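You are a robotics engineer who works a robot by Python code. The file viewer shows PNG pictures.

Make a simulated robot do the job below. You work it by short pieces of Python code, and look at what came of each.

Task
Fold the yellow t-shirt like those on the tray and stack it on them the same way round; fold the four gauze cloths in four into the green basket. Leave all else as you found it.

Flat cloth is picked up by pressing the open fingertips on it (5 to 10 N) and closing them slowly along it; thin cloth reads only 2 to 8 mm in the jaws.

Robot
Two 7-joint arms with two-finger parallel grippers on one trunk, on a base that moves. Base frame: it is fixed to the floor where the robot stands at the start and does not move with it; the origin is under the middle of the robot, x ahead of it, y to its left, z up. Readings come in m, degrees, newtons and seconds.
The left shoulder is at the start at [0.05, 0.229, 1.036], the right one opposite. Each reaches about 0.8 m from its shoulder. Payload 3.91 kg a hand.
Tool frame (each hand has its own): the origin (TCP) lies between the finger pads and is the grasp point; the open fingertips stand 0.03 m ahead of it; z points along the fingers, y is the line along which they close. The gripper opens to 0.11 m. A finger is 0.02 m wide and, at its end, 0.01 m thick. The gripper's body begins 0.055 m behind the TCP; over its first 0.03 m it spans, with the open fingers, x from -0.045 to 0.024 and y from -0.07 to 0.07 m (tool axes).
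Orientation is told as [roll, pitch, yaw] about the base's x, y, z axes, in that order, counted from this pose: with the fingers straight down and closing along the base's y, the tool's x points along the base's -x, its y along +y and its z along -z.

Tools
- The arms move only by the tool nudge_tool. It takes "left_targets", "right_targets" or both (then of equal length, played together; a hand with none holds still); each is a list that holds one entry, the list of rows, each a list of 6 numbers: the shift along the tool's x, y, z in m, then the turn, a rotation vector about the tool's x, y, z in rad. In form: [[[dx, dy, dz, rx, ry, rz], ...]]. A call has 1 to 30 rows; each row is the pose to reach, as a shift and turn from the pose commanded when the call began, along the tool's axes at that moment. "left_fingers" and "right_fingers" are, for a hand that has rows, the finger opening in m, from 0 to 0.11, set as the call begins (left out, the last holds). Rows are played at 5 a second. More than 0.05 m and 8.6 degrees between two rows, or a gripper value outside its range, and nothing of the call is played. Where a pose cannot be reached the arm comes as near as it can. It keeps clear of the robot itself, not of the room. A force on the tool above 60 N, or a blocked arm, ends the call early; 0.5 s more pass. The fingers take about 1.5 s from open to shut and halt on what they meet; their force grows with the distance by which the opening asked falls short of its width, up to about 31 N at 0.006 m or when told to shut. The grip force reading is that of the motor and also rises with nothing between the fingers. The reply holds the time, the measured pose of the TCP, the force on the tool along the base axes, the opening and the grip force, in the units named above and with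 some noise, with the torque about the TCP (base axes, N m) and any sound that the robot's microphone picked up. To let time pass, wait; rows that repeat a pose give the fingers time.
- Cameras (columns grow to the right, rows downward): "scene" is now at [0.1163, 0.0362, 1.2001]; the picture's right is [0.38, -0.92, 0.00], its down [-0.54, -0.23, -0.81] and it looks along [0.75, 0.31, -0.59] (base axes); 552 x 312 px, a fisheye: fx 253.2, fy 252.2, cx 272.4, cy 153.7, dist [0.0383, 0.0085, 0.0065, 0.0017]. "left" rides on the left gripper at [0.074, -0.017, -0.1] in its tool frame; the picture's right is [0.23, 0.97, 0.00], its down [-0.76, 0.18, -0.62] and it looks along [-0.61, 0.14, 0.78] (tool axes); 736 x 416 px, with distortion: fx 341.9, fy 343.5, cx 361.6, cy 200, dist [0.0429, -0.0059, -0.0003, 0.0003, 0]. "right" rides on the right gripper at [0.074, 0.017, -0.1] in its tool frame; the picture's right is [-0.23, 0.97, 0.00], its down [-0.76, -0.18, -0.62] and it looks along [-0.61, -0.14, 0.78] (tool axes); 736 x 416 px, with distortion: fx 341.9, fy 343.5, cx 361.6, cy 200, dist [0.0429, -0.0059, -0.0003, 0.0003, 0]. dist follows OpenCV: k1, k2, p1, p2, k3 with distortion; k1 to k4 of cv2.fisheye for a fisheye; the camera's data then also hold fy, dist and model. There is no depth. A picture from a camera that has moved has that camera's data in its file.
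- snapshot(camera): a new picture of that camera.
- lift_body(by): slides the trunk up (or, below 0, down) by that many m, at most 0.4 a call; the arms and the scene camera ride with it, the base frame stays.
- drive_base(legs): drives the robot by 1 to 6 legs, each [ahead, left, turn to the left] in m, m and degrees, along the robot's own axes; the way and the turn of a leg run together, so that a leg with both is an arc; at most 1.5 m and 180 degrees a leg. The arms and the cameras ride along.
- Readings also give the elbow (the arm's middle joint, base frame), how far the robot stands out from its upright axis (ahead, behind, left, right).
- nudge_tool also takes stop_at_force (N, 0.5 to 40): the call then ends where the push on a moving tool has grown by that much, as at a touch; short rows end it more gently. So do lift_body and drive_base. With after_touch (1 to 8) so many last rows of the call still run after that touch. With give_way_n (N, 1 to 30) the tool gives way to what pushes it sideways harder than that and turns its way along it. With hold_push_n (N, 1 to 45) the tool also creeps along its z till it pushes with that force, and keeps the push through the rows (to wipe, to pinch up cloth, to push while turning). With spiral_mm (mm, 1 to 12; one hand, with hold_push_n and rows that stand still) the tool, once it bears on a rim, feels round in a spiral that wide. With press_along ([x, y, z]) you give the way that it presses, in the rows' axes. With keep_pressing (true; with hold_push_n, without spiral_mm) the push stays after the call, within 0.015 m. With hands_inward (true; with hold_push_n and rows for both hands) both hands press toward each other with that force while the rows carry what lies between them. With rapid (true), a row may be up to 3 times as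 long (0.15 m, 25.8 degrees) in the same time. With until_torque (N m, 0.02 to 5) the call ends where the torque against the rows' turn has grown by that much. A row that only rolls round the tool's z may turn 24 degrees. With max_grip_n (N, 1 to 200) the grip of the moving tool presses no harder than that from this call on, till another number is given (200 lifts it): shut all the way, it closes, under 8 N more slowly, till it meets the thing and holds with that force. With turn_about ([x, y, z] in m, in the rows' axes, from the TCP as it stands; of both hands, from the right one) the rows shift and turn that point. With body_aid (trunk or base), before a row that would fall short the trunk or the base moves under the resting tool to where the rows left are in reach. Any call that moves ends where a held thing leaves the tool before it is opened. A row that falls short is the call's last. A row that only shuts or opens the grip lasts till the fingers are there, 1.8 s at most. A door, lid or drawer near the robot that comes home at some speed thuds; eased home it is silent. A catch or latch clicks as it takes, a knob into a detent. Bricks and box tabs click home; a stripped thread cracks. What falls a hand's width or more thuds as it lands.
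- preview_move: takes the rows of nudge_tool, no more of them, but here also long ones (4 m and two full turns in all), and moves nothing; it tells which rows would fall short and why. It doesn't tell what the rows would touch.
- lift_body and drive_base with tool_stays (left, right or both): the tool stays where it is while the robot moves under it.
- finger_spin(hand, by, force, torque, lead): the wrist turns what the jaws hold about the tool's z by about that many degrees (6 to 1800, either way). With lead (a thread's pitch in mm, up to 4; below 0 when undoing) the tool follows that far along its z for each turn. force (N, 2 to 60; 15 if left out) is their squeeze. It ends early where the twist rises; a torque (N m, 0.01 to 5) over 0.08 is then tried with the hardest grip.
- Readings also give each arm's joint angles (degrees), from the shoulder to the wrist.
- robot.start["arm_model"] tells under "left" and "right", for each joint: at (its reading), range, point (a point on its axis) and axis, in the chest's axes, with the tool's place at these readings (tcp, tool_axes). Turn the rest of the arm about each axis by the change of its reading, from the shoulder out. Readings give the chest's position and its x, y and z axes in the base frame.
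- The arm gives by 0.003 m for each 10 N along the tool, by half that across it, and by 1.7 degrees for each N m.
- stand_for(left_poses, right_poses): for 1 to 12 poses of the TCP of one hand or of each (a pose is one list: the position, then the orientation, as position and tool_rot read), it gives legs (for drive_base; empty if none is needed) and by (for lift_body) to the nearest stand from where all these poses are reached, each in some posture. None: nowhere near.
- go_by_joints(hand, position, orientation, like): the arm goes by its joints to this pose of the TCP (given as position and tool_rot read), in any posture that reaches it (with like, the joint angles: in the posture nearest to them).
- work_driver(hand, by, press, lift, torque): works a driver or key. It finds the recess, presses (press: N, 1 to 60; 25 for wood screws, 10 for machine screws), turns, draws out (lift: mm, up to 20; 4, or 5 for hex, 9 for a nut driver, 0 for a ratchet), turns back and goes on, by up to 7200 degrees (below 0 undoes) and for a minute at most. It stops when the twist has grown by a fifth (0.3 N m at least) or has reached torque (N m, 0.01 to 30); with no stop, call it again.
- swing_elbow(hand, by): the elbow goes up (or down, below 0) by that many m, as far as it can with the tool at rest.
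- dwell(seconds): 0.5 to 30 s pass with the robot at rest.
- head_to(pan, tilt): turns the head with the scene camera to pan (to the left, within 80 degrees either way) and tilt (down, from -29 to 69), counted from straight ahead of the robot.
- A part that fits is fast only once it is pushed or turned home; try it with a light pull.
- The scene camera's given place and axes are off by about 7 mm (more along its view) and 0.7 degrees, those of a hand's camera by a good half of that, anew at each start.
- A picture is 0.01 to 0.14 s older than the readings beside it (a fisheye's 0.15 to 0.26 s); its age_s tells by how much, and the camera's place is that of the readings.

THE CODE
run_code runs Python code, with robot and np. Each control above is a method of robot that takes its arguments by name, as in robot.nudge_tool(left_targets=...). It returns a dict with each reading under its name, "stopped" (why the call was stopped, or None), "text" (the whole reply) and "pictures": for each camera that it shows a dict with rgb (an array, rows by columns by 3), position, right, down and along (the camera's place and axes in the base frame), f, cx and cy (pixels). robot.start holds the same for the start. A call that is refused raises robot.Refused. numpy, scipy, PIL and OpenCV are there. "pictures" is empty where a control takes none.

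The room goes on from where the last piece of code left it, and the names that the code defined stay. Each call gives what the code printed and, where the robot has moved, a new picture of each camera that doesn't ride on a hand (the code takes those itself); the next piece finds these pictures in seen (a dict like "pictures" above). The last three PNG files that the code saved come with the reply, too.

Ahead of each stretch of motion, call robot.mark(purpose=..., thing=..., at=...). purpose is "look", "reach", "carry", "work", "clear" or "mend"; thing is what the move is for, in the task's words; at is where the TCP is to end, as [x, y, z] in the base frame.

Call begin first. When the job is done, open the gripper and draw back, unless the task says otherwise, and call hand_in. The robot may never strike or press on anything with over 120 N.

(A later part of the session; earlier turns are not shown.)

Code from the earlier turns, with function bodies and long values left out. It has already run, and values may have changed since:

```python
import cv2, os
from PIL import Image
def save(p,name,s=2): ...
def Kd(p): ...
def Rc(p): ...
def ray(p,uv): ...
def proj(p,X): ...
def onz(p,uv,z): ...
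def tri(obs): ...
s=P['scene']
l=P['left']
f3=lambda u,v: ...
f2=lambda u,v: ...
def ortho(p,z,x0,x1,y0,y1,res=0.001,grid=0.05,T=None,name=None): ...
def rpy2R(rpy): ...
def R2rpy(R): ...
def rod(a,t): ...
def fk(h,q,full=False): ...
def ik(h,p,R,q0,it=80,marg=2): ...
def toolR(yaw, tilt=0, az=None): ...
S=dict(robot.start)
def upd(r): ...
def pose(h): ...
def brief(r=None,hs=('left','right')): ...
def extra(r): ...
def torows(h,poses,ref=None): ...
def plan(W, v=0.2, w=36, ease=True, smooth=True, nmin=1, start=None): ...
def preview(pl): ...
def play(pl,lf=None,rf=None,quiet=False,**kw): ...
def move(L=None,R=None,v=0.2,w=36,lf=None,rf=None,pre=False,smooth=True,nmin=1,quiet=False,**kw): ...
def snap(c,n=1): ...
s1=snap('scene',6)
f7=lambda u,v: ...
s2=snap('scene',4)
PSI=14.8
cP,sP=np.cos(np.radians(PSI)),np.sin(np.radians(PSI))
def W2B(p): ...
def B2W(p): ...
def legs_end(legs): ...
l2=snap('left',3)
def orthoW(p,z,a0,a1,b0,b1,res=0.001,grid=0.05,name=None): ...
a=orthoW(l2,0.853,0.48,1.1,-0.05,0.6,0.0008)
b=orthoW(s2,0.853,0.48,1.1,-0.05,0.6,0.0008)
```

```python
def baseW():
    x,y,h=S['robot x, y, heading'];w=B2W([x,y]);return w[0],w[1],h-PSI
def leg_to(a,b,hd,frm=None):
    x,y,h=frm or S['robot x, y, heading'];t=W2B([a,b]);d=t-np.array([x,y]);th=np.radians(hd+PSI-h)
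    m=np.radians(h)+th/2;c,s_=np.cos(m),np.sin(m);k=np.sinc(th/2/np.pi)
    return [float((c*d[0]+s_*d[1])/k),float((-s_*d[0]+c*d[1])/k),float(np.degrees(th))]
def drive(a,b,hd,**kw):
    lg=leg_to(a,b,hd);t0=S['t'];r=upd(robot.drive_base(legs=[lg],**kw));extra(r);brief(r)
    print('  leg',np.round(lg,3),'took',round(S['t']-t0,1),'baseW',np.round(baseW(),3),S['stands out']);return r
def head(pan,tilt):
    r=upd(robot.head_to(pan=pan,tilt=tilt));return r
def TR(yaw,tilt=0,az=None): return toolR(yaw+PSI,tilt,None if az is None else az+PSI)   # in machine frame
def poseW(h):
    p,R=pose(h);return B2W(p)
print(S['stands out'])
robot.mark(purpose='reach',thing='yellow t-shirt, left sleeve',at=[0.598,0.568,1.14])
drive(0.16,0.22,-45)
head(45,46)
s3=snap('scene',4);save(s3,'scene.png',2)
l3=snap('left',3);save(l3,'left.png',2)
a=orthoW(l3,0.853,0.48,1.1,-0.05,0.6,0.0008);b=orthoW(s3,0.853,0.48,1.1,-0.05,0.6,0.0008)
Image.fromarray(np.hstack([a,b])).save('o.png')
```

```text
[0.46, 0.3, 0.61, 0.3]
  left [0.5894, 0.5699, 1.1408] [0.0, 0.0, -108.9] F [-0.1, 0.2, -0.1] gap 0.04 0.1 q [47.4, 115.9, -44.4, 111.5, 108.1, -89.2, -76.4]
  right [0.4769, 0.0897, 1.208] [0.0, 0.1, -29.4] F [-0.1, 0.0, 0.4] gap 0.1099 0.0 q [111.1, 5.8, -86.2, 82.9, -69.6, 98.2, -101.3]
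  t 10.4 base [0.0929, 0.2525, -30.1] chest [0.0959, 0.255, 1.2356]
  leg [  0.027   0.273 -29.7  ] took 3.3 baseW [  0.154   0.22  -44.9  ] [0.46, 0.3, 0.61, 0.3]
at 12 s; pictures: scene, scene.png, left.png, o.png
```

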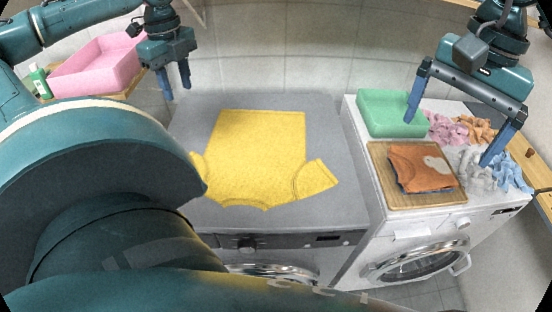

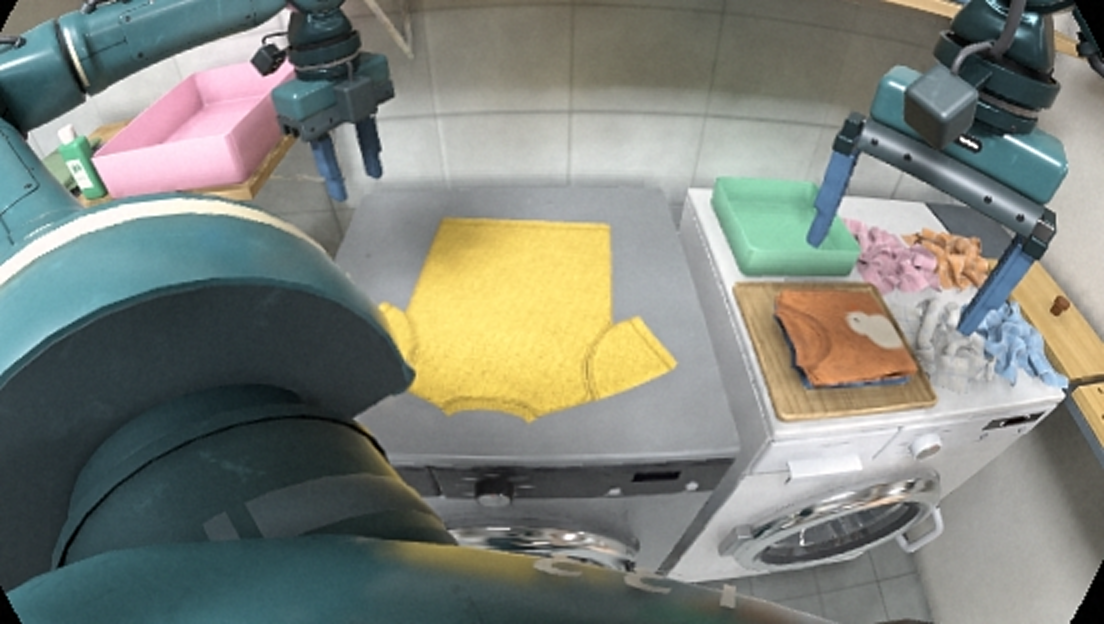

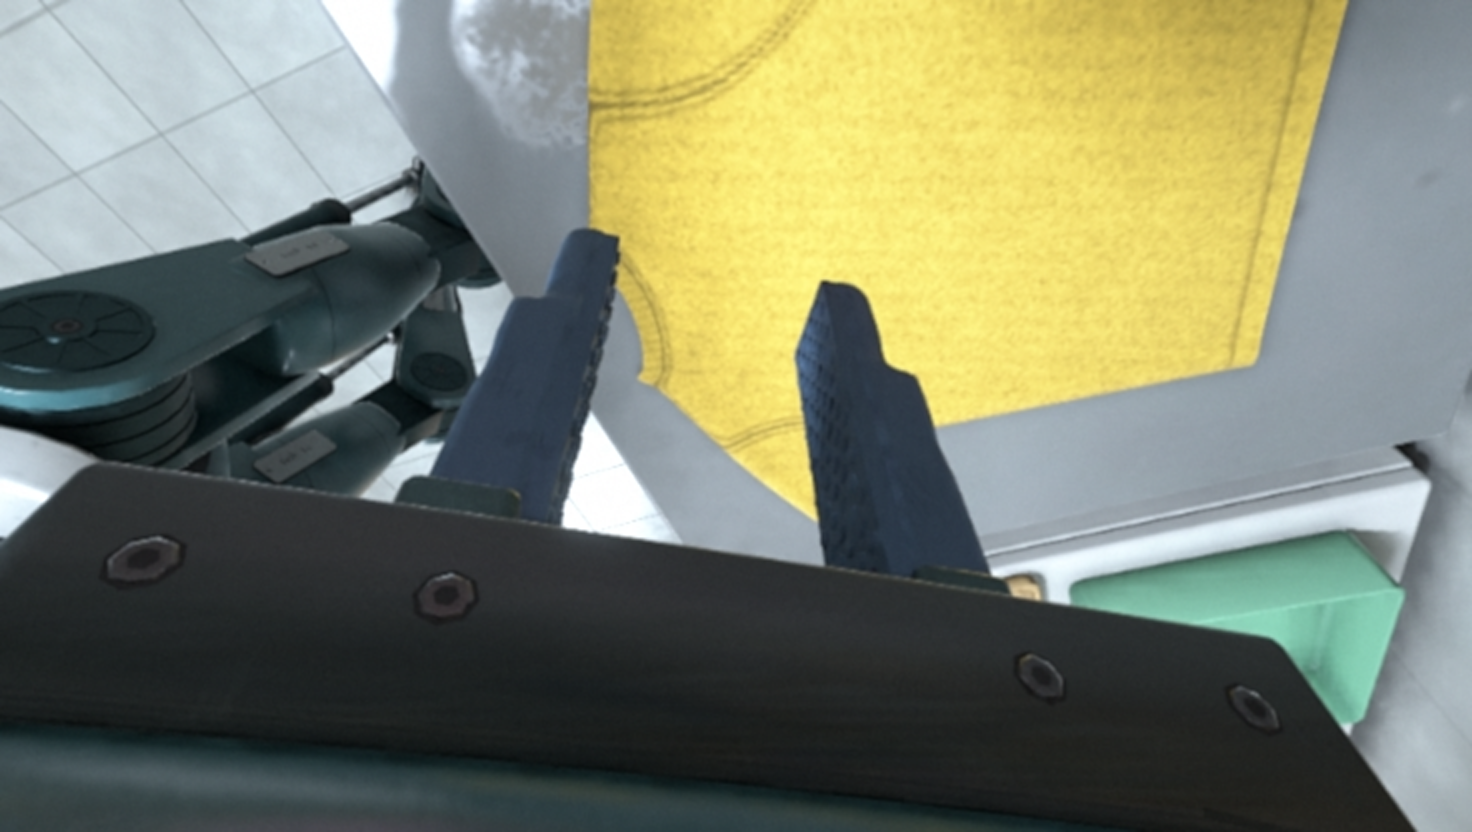

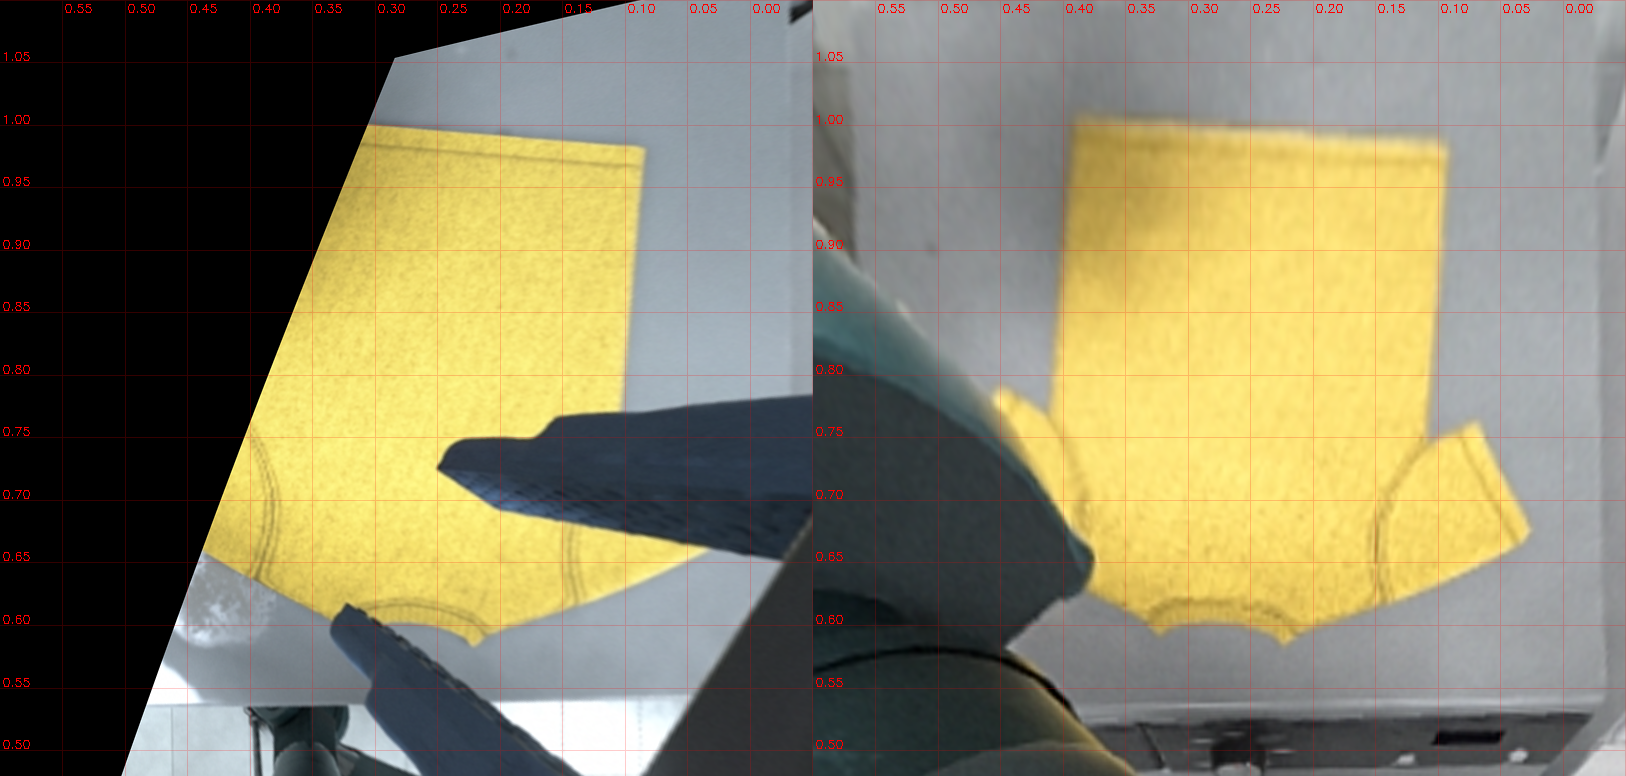

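```python
def tip(pW,R): return (W2B(pW)-0.03*R[:,2],R)
def tipW(h):
    p,R=pose(h);return B2W(p+0.03*R[:,2])
SC=np.array([0.589,0.273]);ang=np.radians(-5.0);ES=np.array([np.cos(ang),np.sin(ang)]);ET=np.array([-np.sin(ang),np.cos(ang)])
def sh(s_,t,z): return np.r_[SC+s_*ES+t*ET,z]
Rg=TR(-122.5,15)
g=sh(0.1395,0.2066,0.868)
# the fold, checked beforehand
def foldpath(s0,t0,t1,z0,z1,h,yaw0,yaw1,tl0,tl1,n=10,s1=None):
    out=[];s1=s0 if s1 is None else s1
    for u in np.linspace(0,1,n+1)[1:]:
        th=np.pi*u;k=(1-np.cos(th))/2;k=0.5*k+0.5*u
        z=z0+(z1-z0)*u+h*(0.6*np.sin(np.pi*k)+0.4*np.sin(th))
        out.append(tip(sh(s0+(s1-s0)*k,t0+(t1-t0)*k,z),TR(yaw0+(yaw1-yaw0)*u,tl0+(tl1-tl0)*u)))
    return out
fp=foldpath(0.1395,0.2066,-0.024,0.853,0.868,0.075,-122.5,-67.5,15,-55)
move(L=[tip(g,Rg)]+fp,pre=True)
robot.mark(purpose='reach',thing='yellow t-shirt, left sleeve',at=list(map(float,tip(g,Rg)[0])))
move(L=[tip(g,Rg)],lf=0.04)
l4=snap('left',2);save(l4,'left.png',2);print(tipW('left'))
```

```text
preview 20 rows: every row is in reach
  > left joints allow a turn about the tool's z of: [60.0, -290.0]
  left [0.6045, 0.6497, 0.8968] [0.0, -14.7, -108.0] F [-0.1, 0.1, 0.0] gap 0.04 0.0 q [45.9, 101.4, -87.1, 84.5, 122.6, -54.9, -110.7]
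  t 13.7 base [0.093, 0.2526, -30.1] chest [0.0958, 0.2549, 1.2356]
[0.7463 0.4673 0.8678]
at 14 s; pictures: scene, left.png
```

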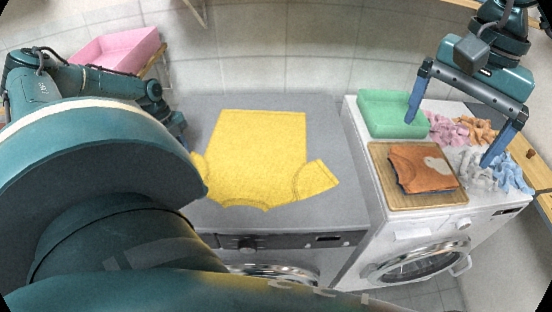

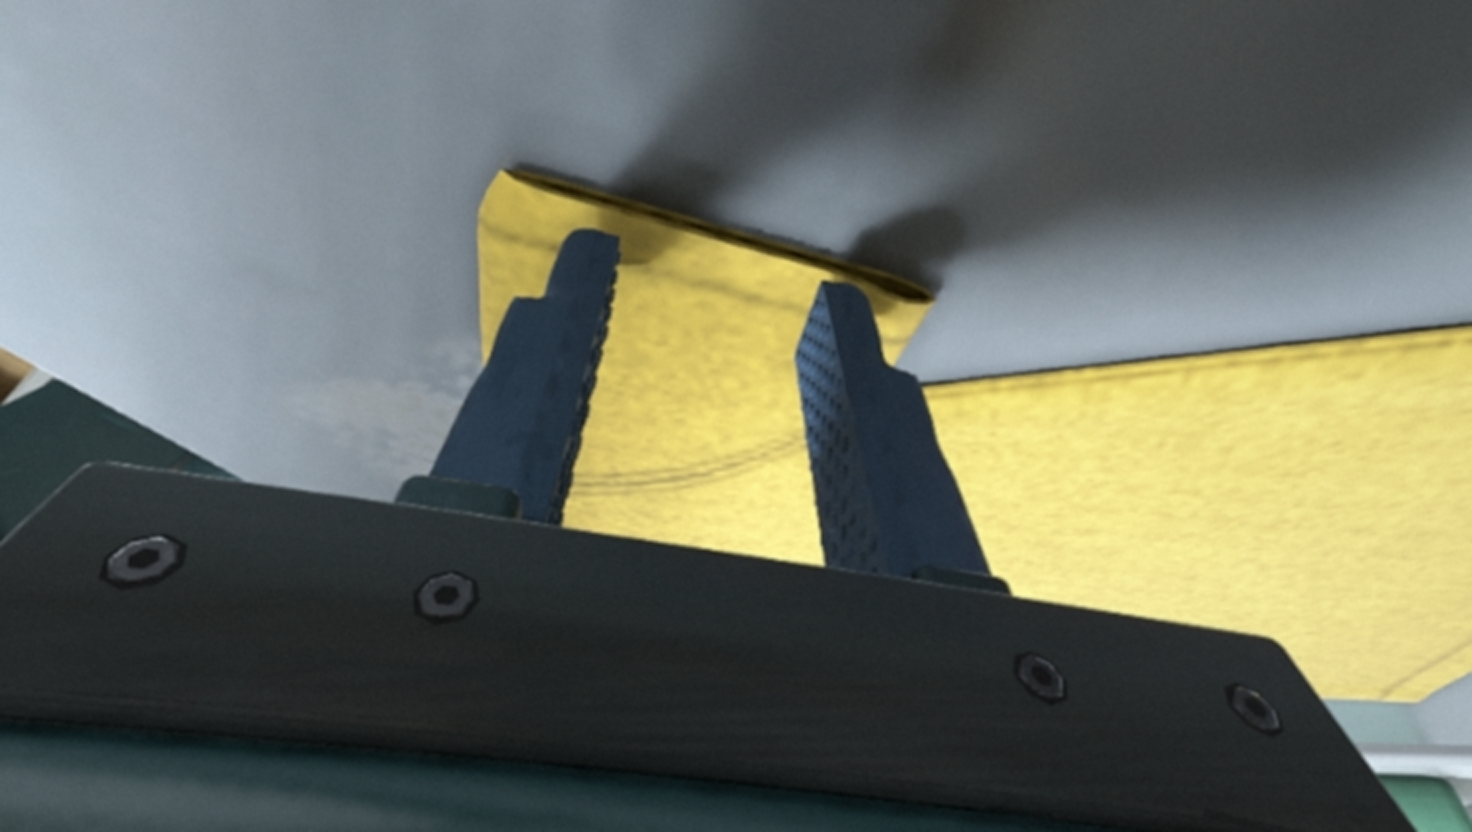

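```python
def press(hs,F=7,n=7,fing=None,**kw):
    hs=[hs] if isinstance(hs,str) else hs
    args={h+'_targets':[[[0.]*6]*n] for h in hs}
    if fing is not None:
        for h in hs: args[h+'_fingers']=fing
    d=pose(hs[-1])[1].T@np.array([0,0,-1.])
    r=upd(robot.nudge_tool(hold_push_n=F,press_along=list(map(float,d)),**args,**kw));extra(r)
    if r['stopped']:print('STOPPED',r['stopped'])
    for h in hs: print(' ',h,'tip',tipW(h),'F',S[h+'_wrist_force'],'gap',S[h+'_finger_gap'],S[h+'_gripper_force'],'t',S['t'])
    return r
r=press('left',7,7)
l5=snap('left',1);save(l5,'left0.png',1.5)
```

```text
> left_mean force: [-0.17, 0.01, 2.71]
  > right_mean force: [-0.29, -0.08, 0.37]
  > left joints allow a turn about the tool's z of: [60.0, -290.0]
  left tip [0.7465 0.4669 0.8579] F [-1.0, -0.9, 7.7] gap 0.0403 0.4 t 15.4
at 15 s; pictures: scene, left0.png
```

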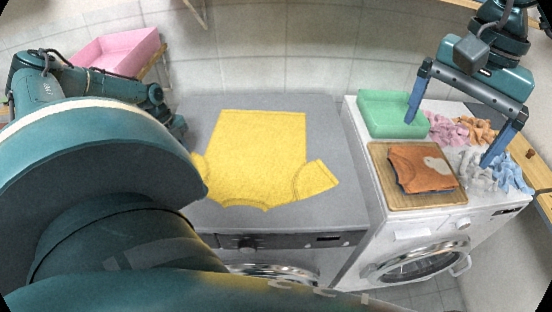

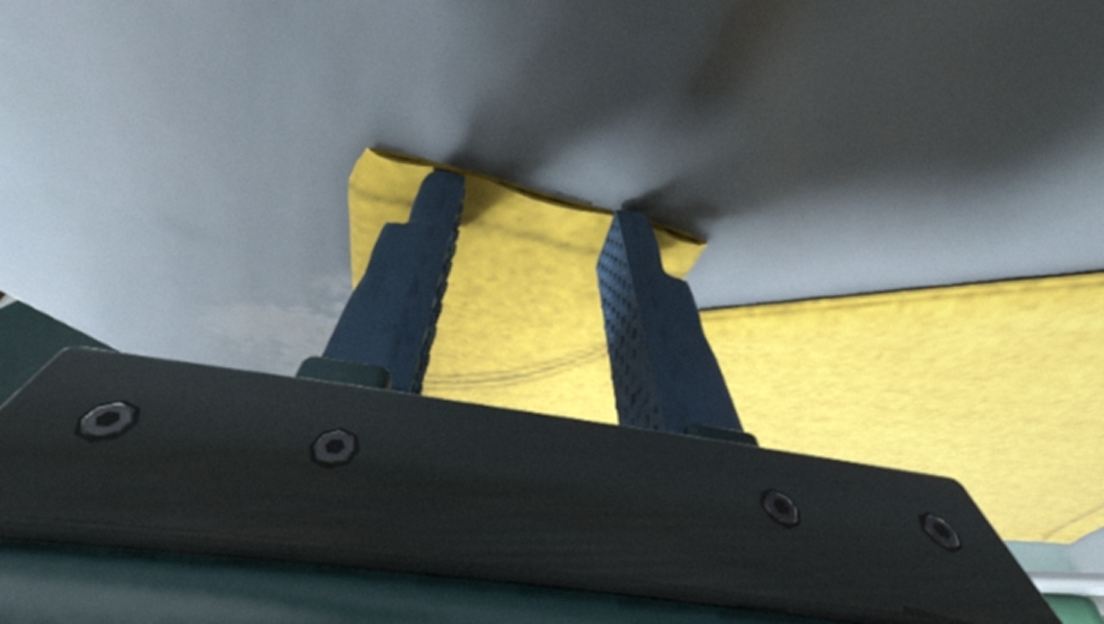

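```python
r=press('left',7,6,fing=0.0,max_grip_n=6)
l5=snap('left',1);save(l5,'left0.png',1.5)
```

```text
> left_mean force: [-0.78, -0.67, 7.29]
  > right_mean force: [-0.15, 0.1, 0.27]
  > left joints allow a turn about the tool's z of: [60.0, -290.0]
  left tip [0.7462 0.4672 0.8579] F [-0.8, -0.7, 7.3] gap 0.0038 12.5 t 19.1
at 19 s; pictures: scene, left0.png
```

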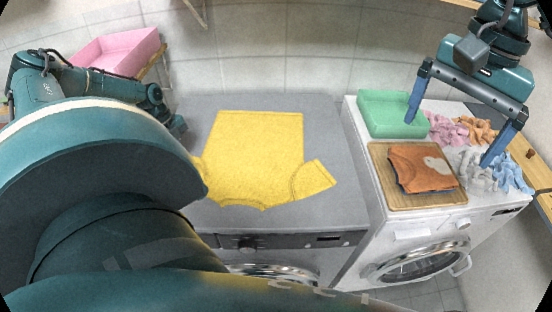

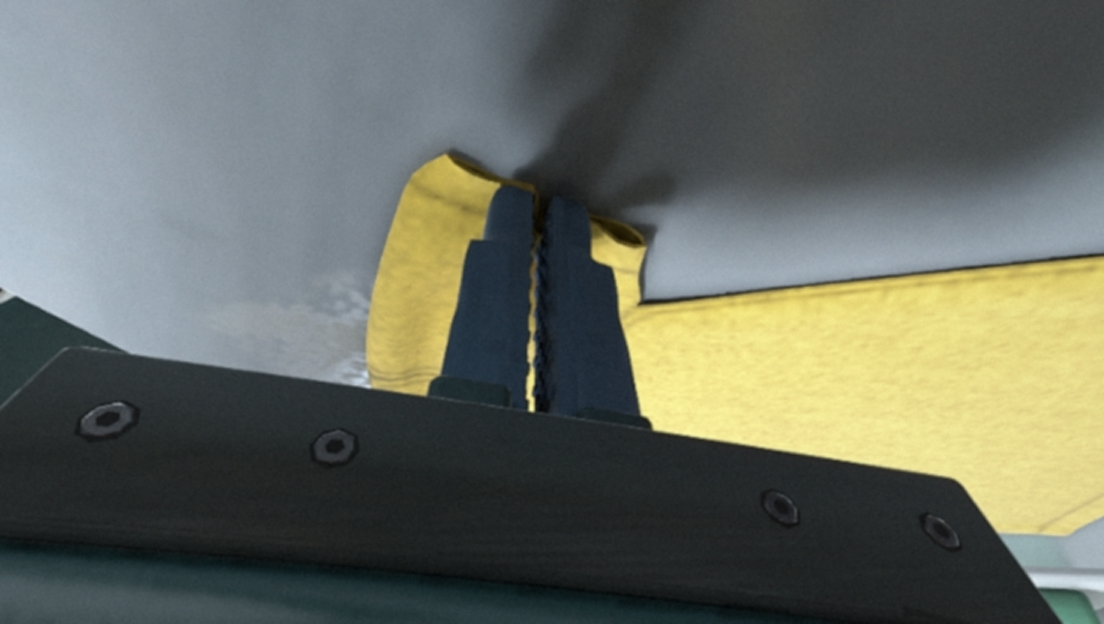

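```python
s4=snap('scene',4)
a=orthoW(s3,0.855,0.48,1.1,-0.05,0.6,0.0008);b=orthoW(s4,0.855,0.48,1.1,-0.05,0.6,0.0008)
Image.fromarray(np.hstack([a,b])).save('o.png')
```

```text
at 19 s; pictures: o.png
```

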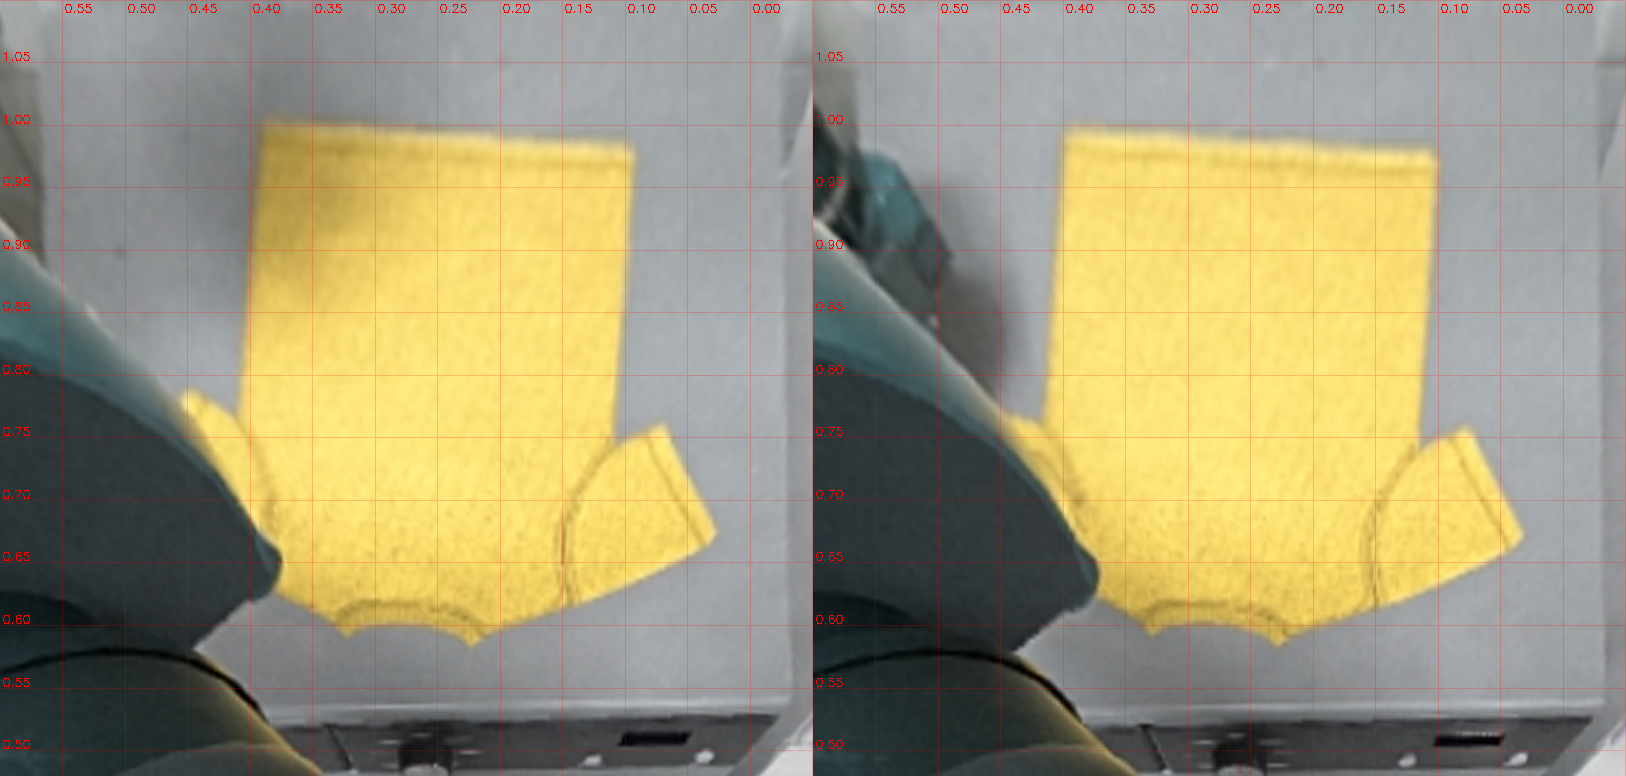

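```python
SC=SC+np.array([-0.002,0.006])
fp=foldpath(0.141,0.2006,-0.024,0.858,0.872,0.08,-122.5,-67.5,15,-55)
robot.mark(purpose='work',thing='yellow t-shirt, fold left side in',at=list(map(float,fp[-1][0])))
move(L=fp[:6],v=0.10,w=30,max_grip_n=200)
l5=snap('left',1);save(l5,'left0.png',1.5)
s5=snap('scene',3);save(s5['rgb'][60:260,130:400],'scene.png',5)
```

```text
> left joints allow a turn about the tool's z of: [150.0, -190.0]
  left [0.6287, 0.4885, 0.9645] [0.2, 27.6, -74.6] F [-0.2, -0.1, -0.2] gap 0.0035 12.3 q [48.4, 74.1, -59.6, 102.9, 68.5, -108.8, -18.9]
  t 21.8 base [0.093, 0.2527, -30.1] chest [0.096, 0.255, 1.2356]
at 22 s; pictures: scene, left0.png, scene.png
```

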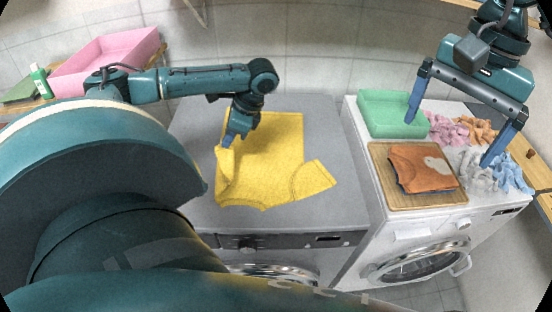

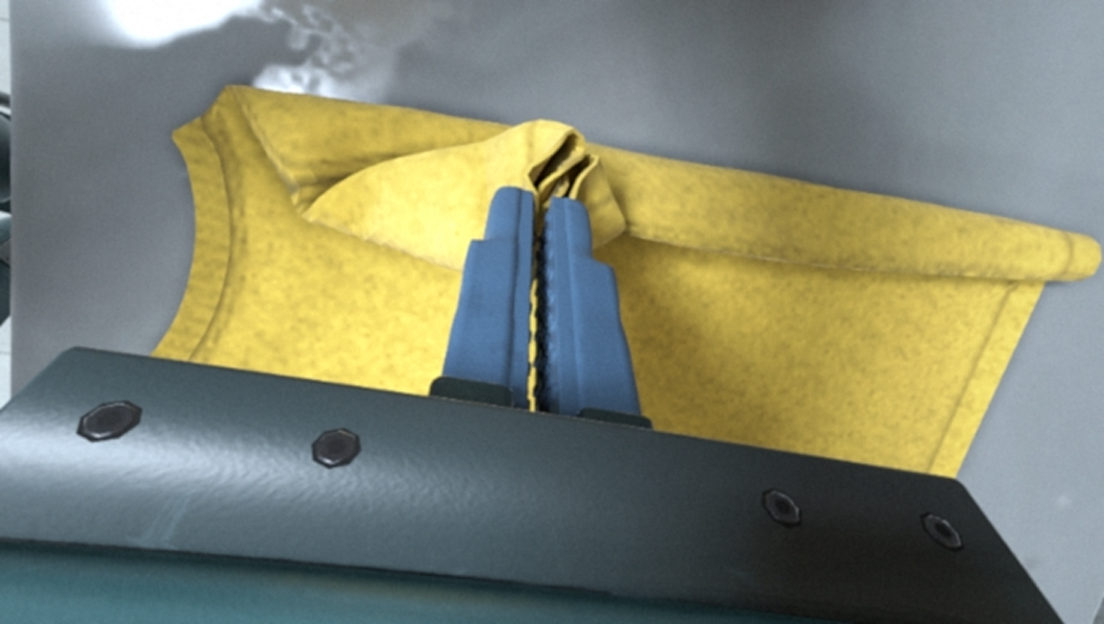

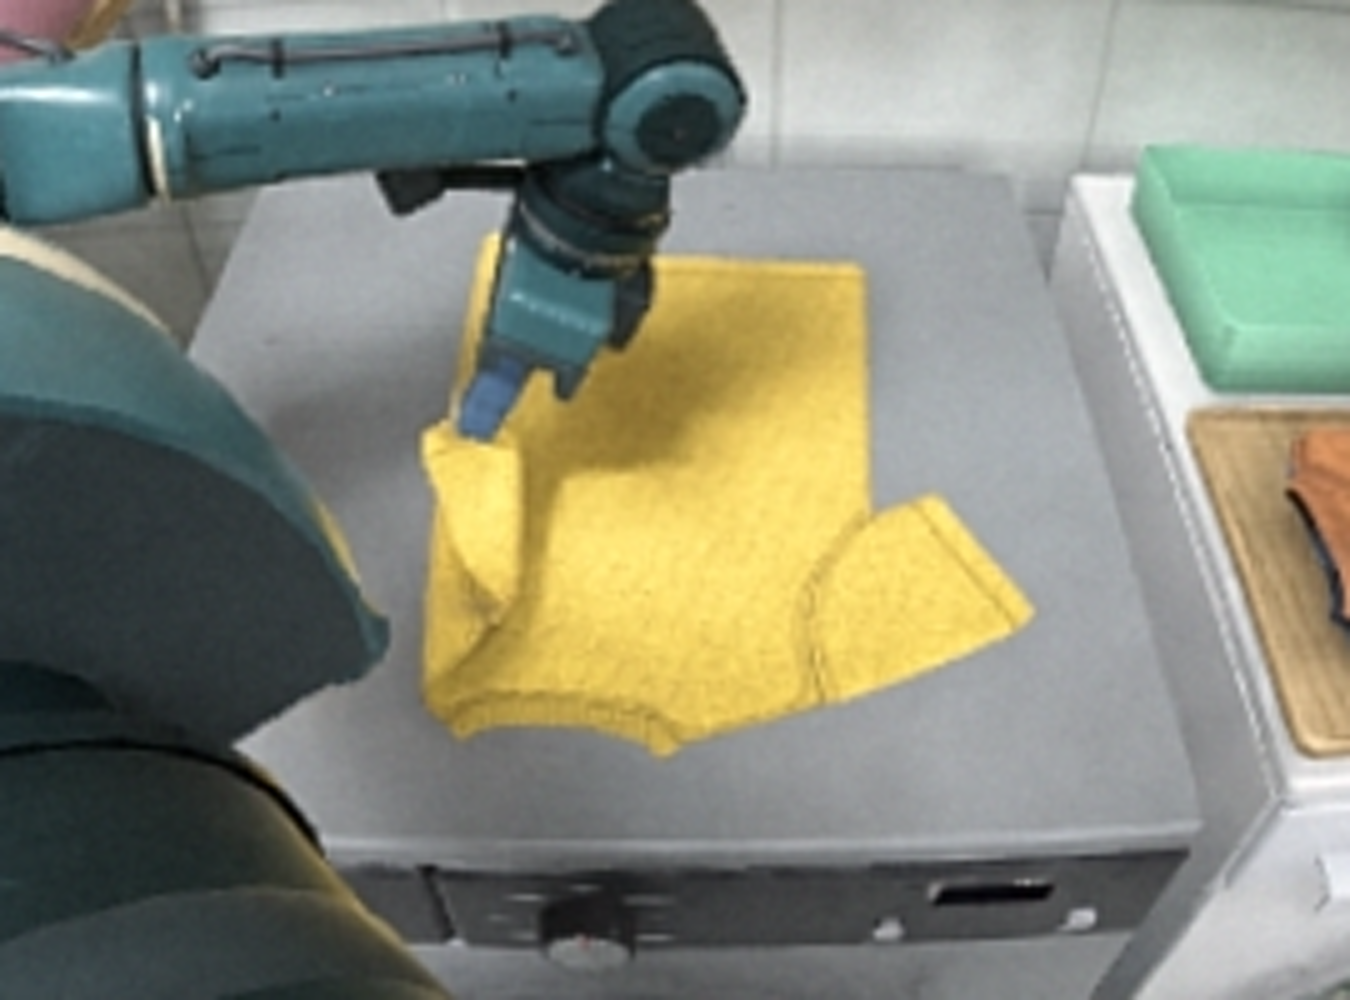

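```python
move(L=fp[6:],pre=True)
move(L=fp[6:],v=0.08,w=25)
l5=snap('left',1);save(l5,'left0.png',1.5)
s5=snap('scene',3);save(s5['rgb'][60:260,130:400],'scene.png',5)
def shirtlines(im,a1,b1,res,ts=(-0.0875,0,0.0875)):
    for t in ts:
        p0=sh(-0.02,t,0);p1=sh(0.43,t,0)
        cv2.line(im,(int((b1-p0[1])/res),int((a1-p0[0])/res)),(int((b1-p1[1])/res),int((a1-p1[0])/res)),(0,0,255),1)
    return im
a=shirtlines(orthoW(l5,0.86,0.48,1.1,-0.05,0.6,0.0008),1.1,0.6,0.0008);b=shirtlines(orthoW(s5,0.858,0.48,1.1,-0.05,0.6,0.0008),1.1,0.6,0.0008)
Image.fromarray(np.hstack([a,b])).save('o.png');print(tipW('left'))
```

```text
preview 6 rows: every row is in reach
  > left joints allow a turn about the tool's z of: [160.0, -170.0]
  left [0.6545, 0.3998, 0.8893] [-0.9, 54.9, -53.6] F [-0.2, 0.4, 0.1] gap 0.0035 11.3 q [70.5, 35.8, -103.5, 50.1, 87.1, -115.4, -7.7]
  t 24.5 base [0.093, 0.2527, -30.1] chest [0.096, 0.2549, 1.236]
[0.7254 0.242  0.8721]
at 25 s; pictures: scene, left0.png, scene.png, o.png
```

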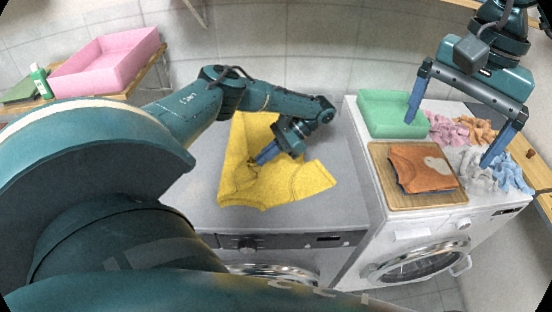

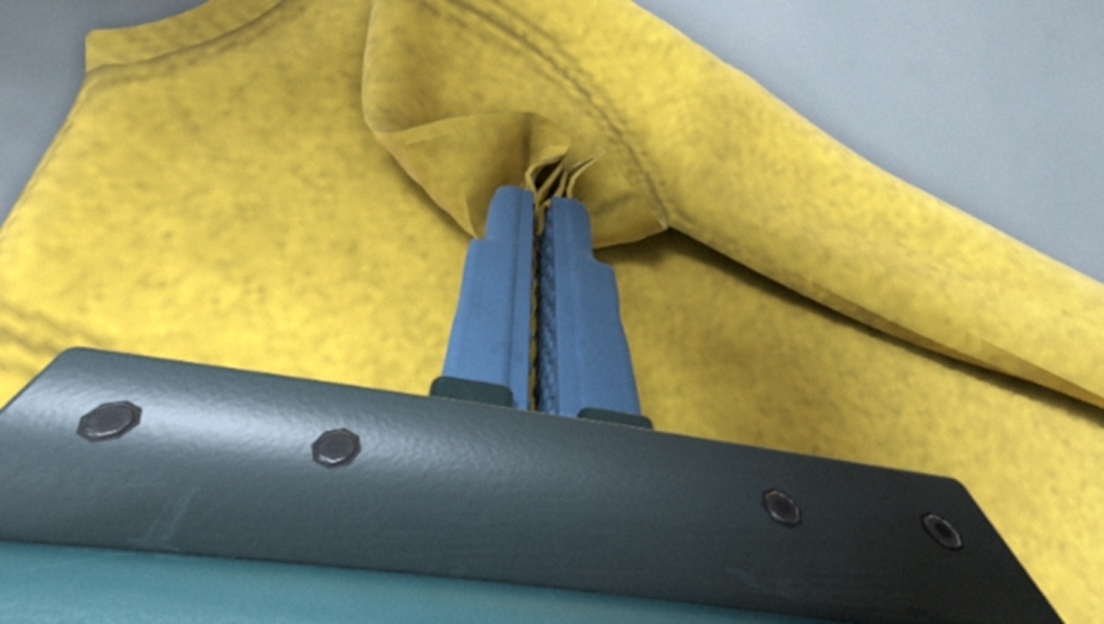

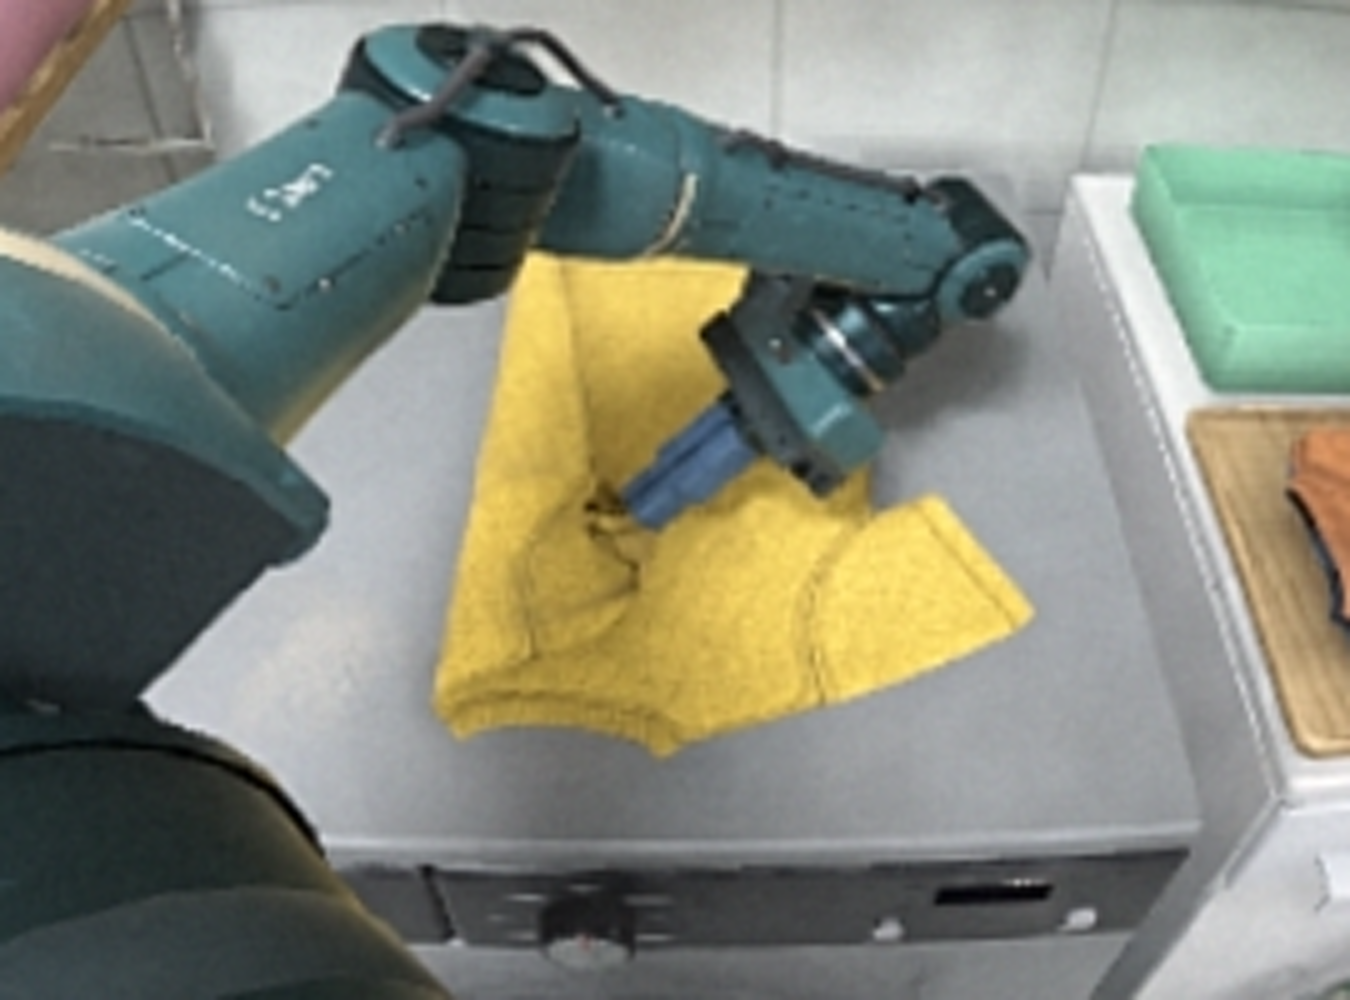

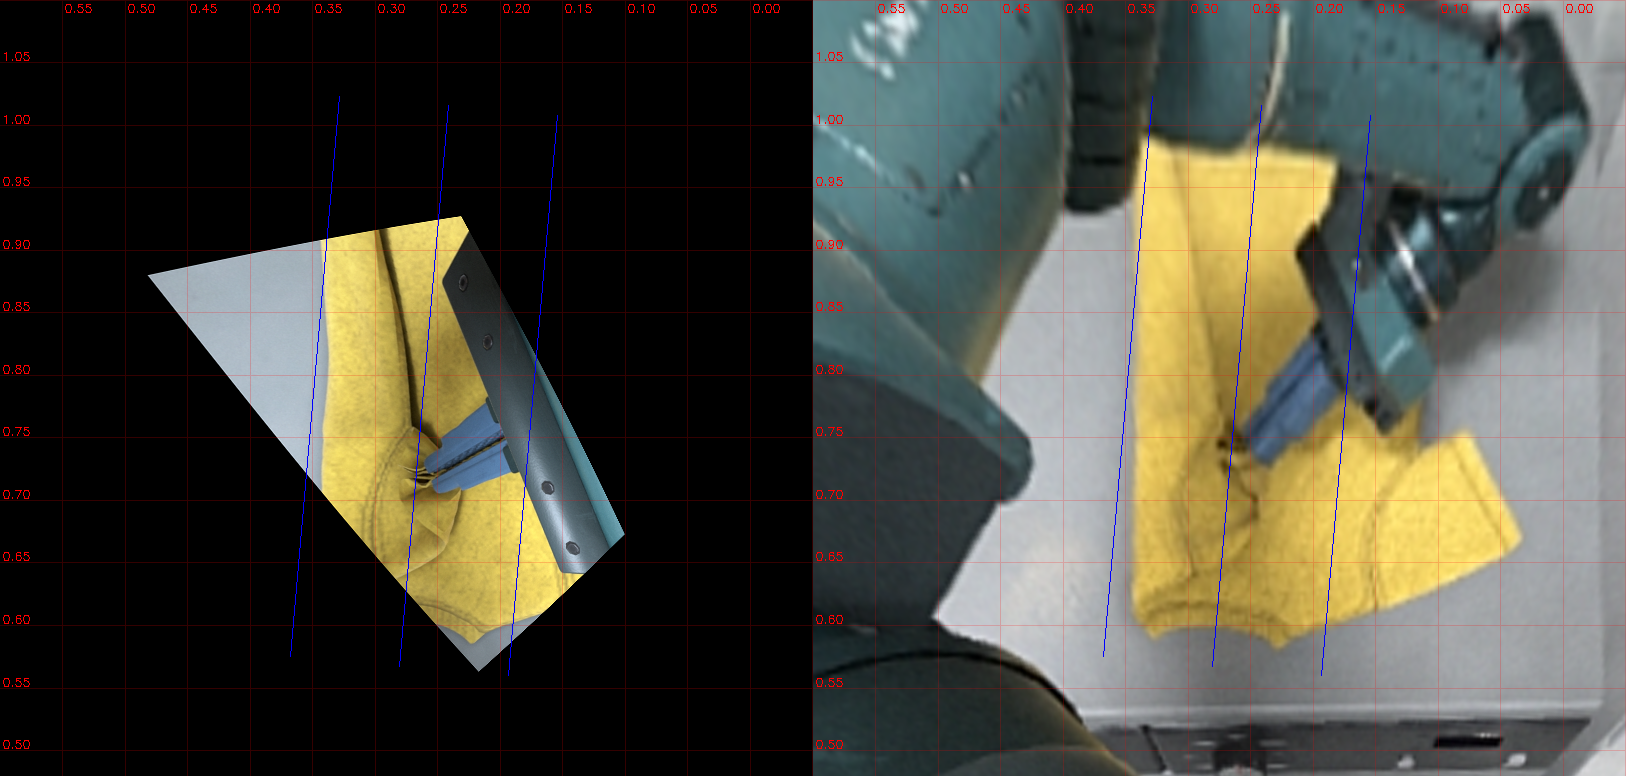

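```python
pts=[tip(sh(0.132,0.010,0.905),TR(-72,-42)),tip(sh(0.124,0.05,0.93),TR(-80,-28)),tip(sh(0.120,0.02,0.905),TR(-74,-36)),tip(sh(0.120,-0.010,0.873),TR(-68,-45))]
robot.mark(purpose='work',thing='yellow t-shirt, straighten the left fold',at=list(map(float,pts[-1][0])))
move(L=pts,v=0.08,w=25)
def look(h=None,z=0.858,lines=True):
    global s5,l5
    s5=snap('scene',3);save(s5['rgb'][60:260,130:420],'scene.png',5)
    b=orthoW(s5,z,0.48,1.1,-0.05,0.6,0.0008)
    if lines: shirtlines(b,1.1,0.6,0.0008)
    if h:
        l5=snap(h,1);save(l5,'hand.png',1.5)
        a=orthoW(l5,z,0.48,1.1,-0.05,0.6,0.0008)
        if lines: shirtlines(a,1.1,0.6,0.0008)
        b=np.hstack([a,b]);print('tip',tipW(h))
    Image.fromarray(b).save('o.png')
look('left')
```

```text
> left joints allow a turn about the tool's z of: [170.0, -170.0]
  left [0.6277, 0.4128, 0.8948] [0.1, 45.0, -53.0] F [0.0, 0.5, 0.3] gap 0.0035 12.5 q [78.2, 48.0, -111.0, 73.2, 93.2, -104.2, 3.1]
  t 28.0 base [0.093, 0.2526, -30.1] chest [0.0961, 0.2547, 1.2342]
tip [0.7044 0.2584 0.8736]
at 28 s; pictures: scene, scene.png, hand.png, o.png
```

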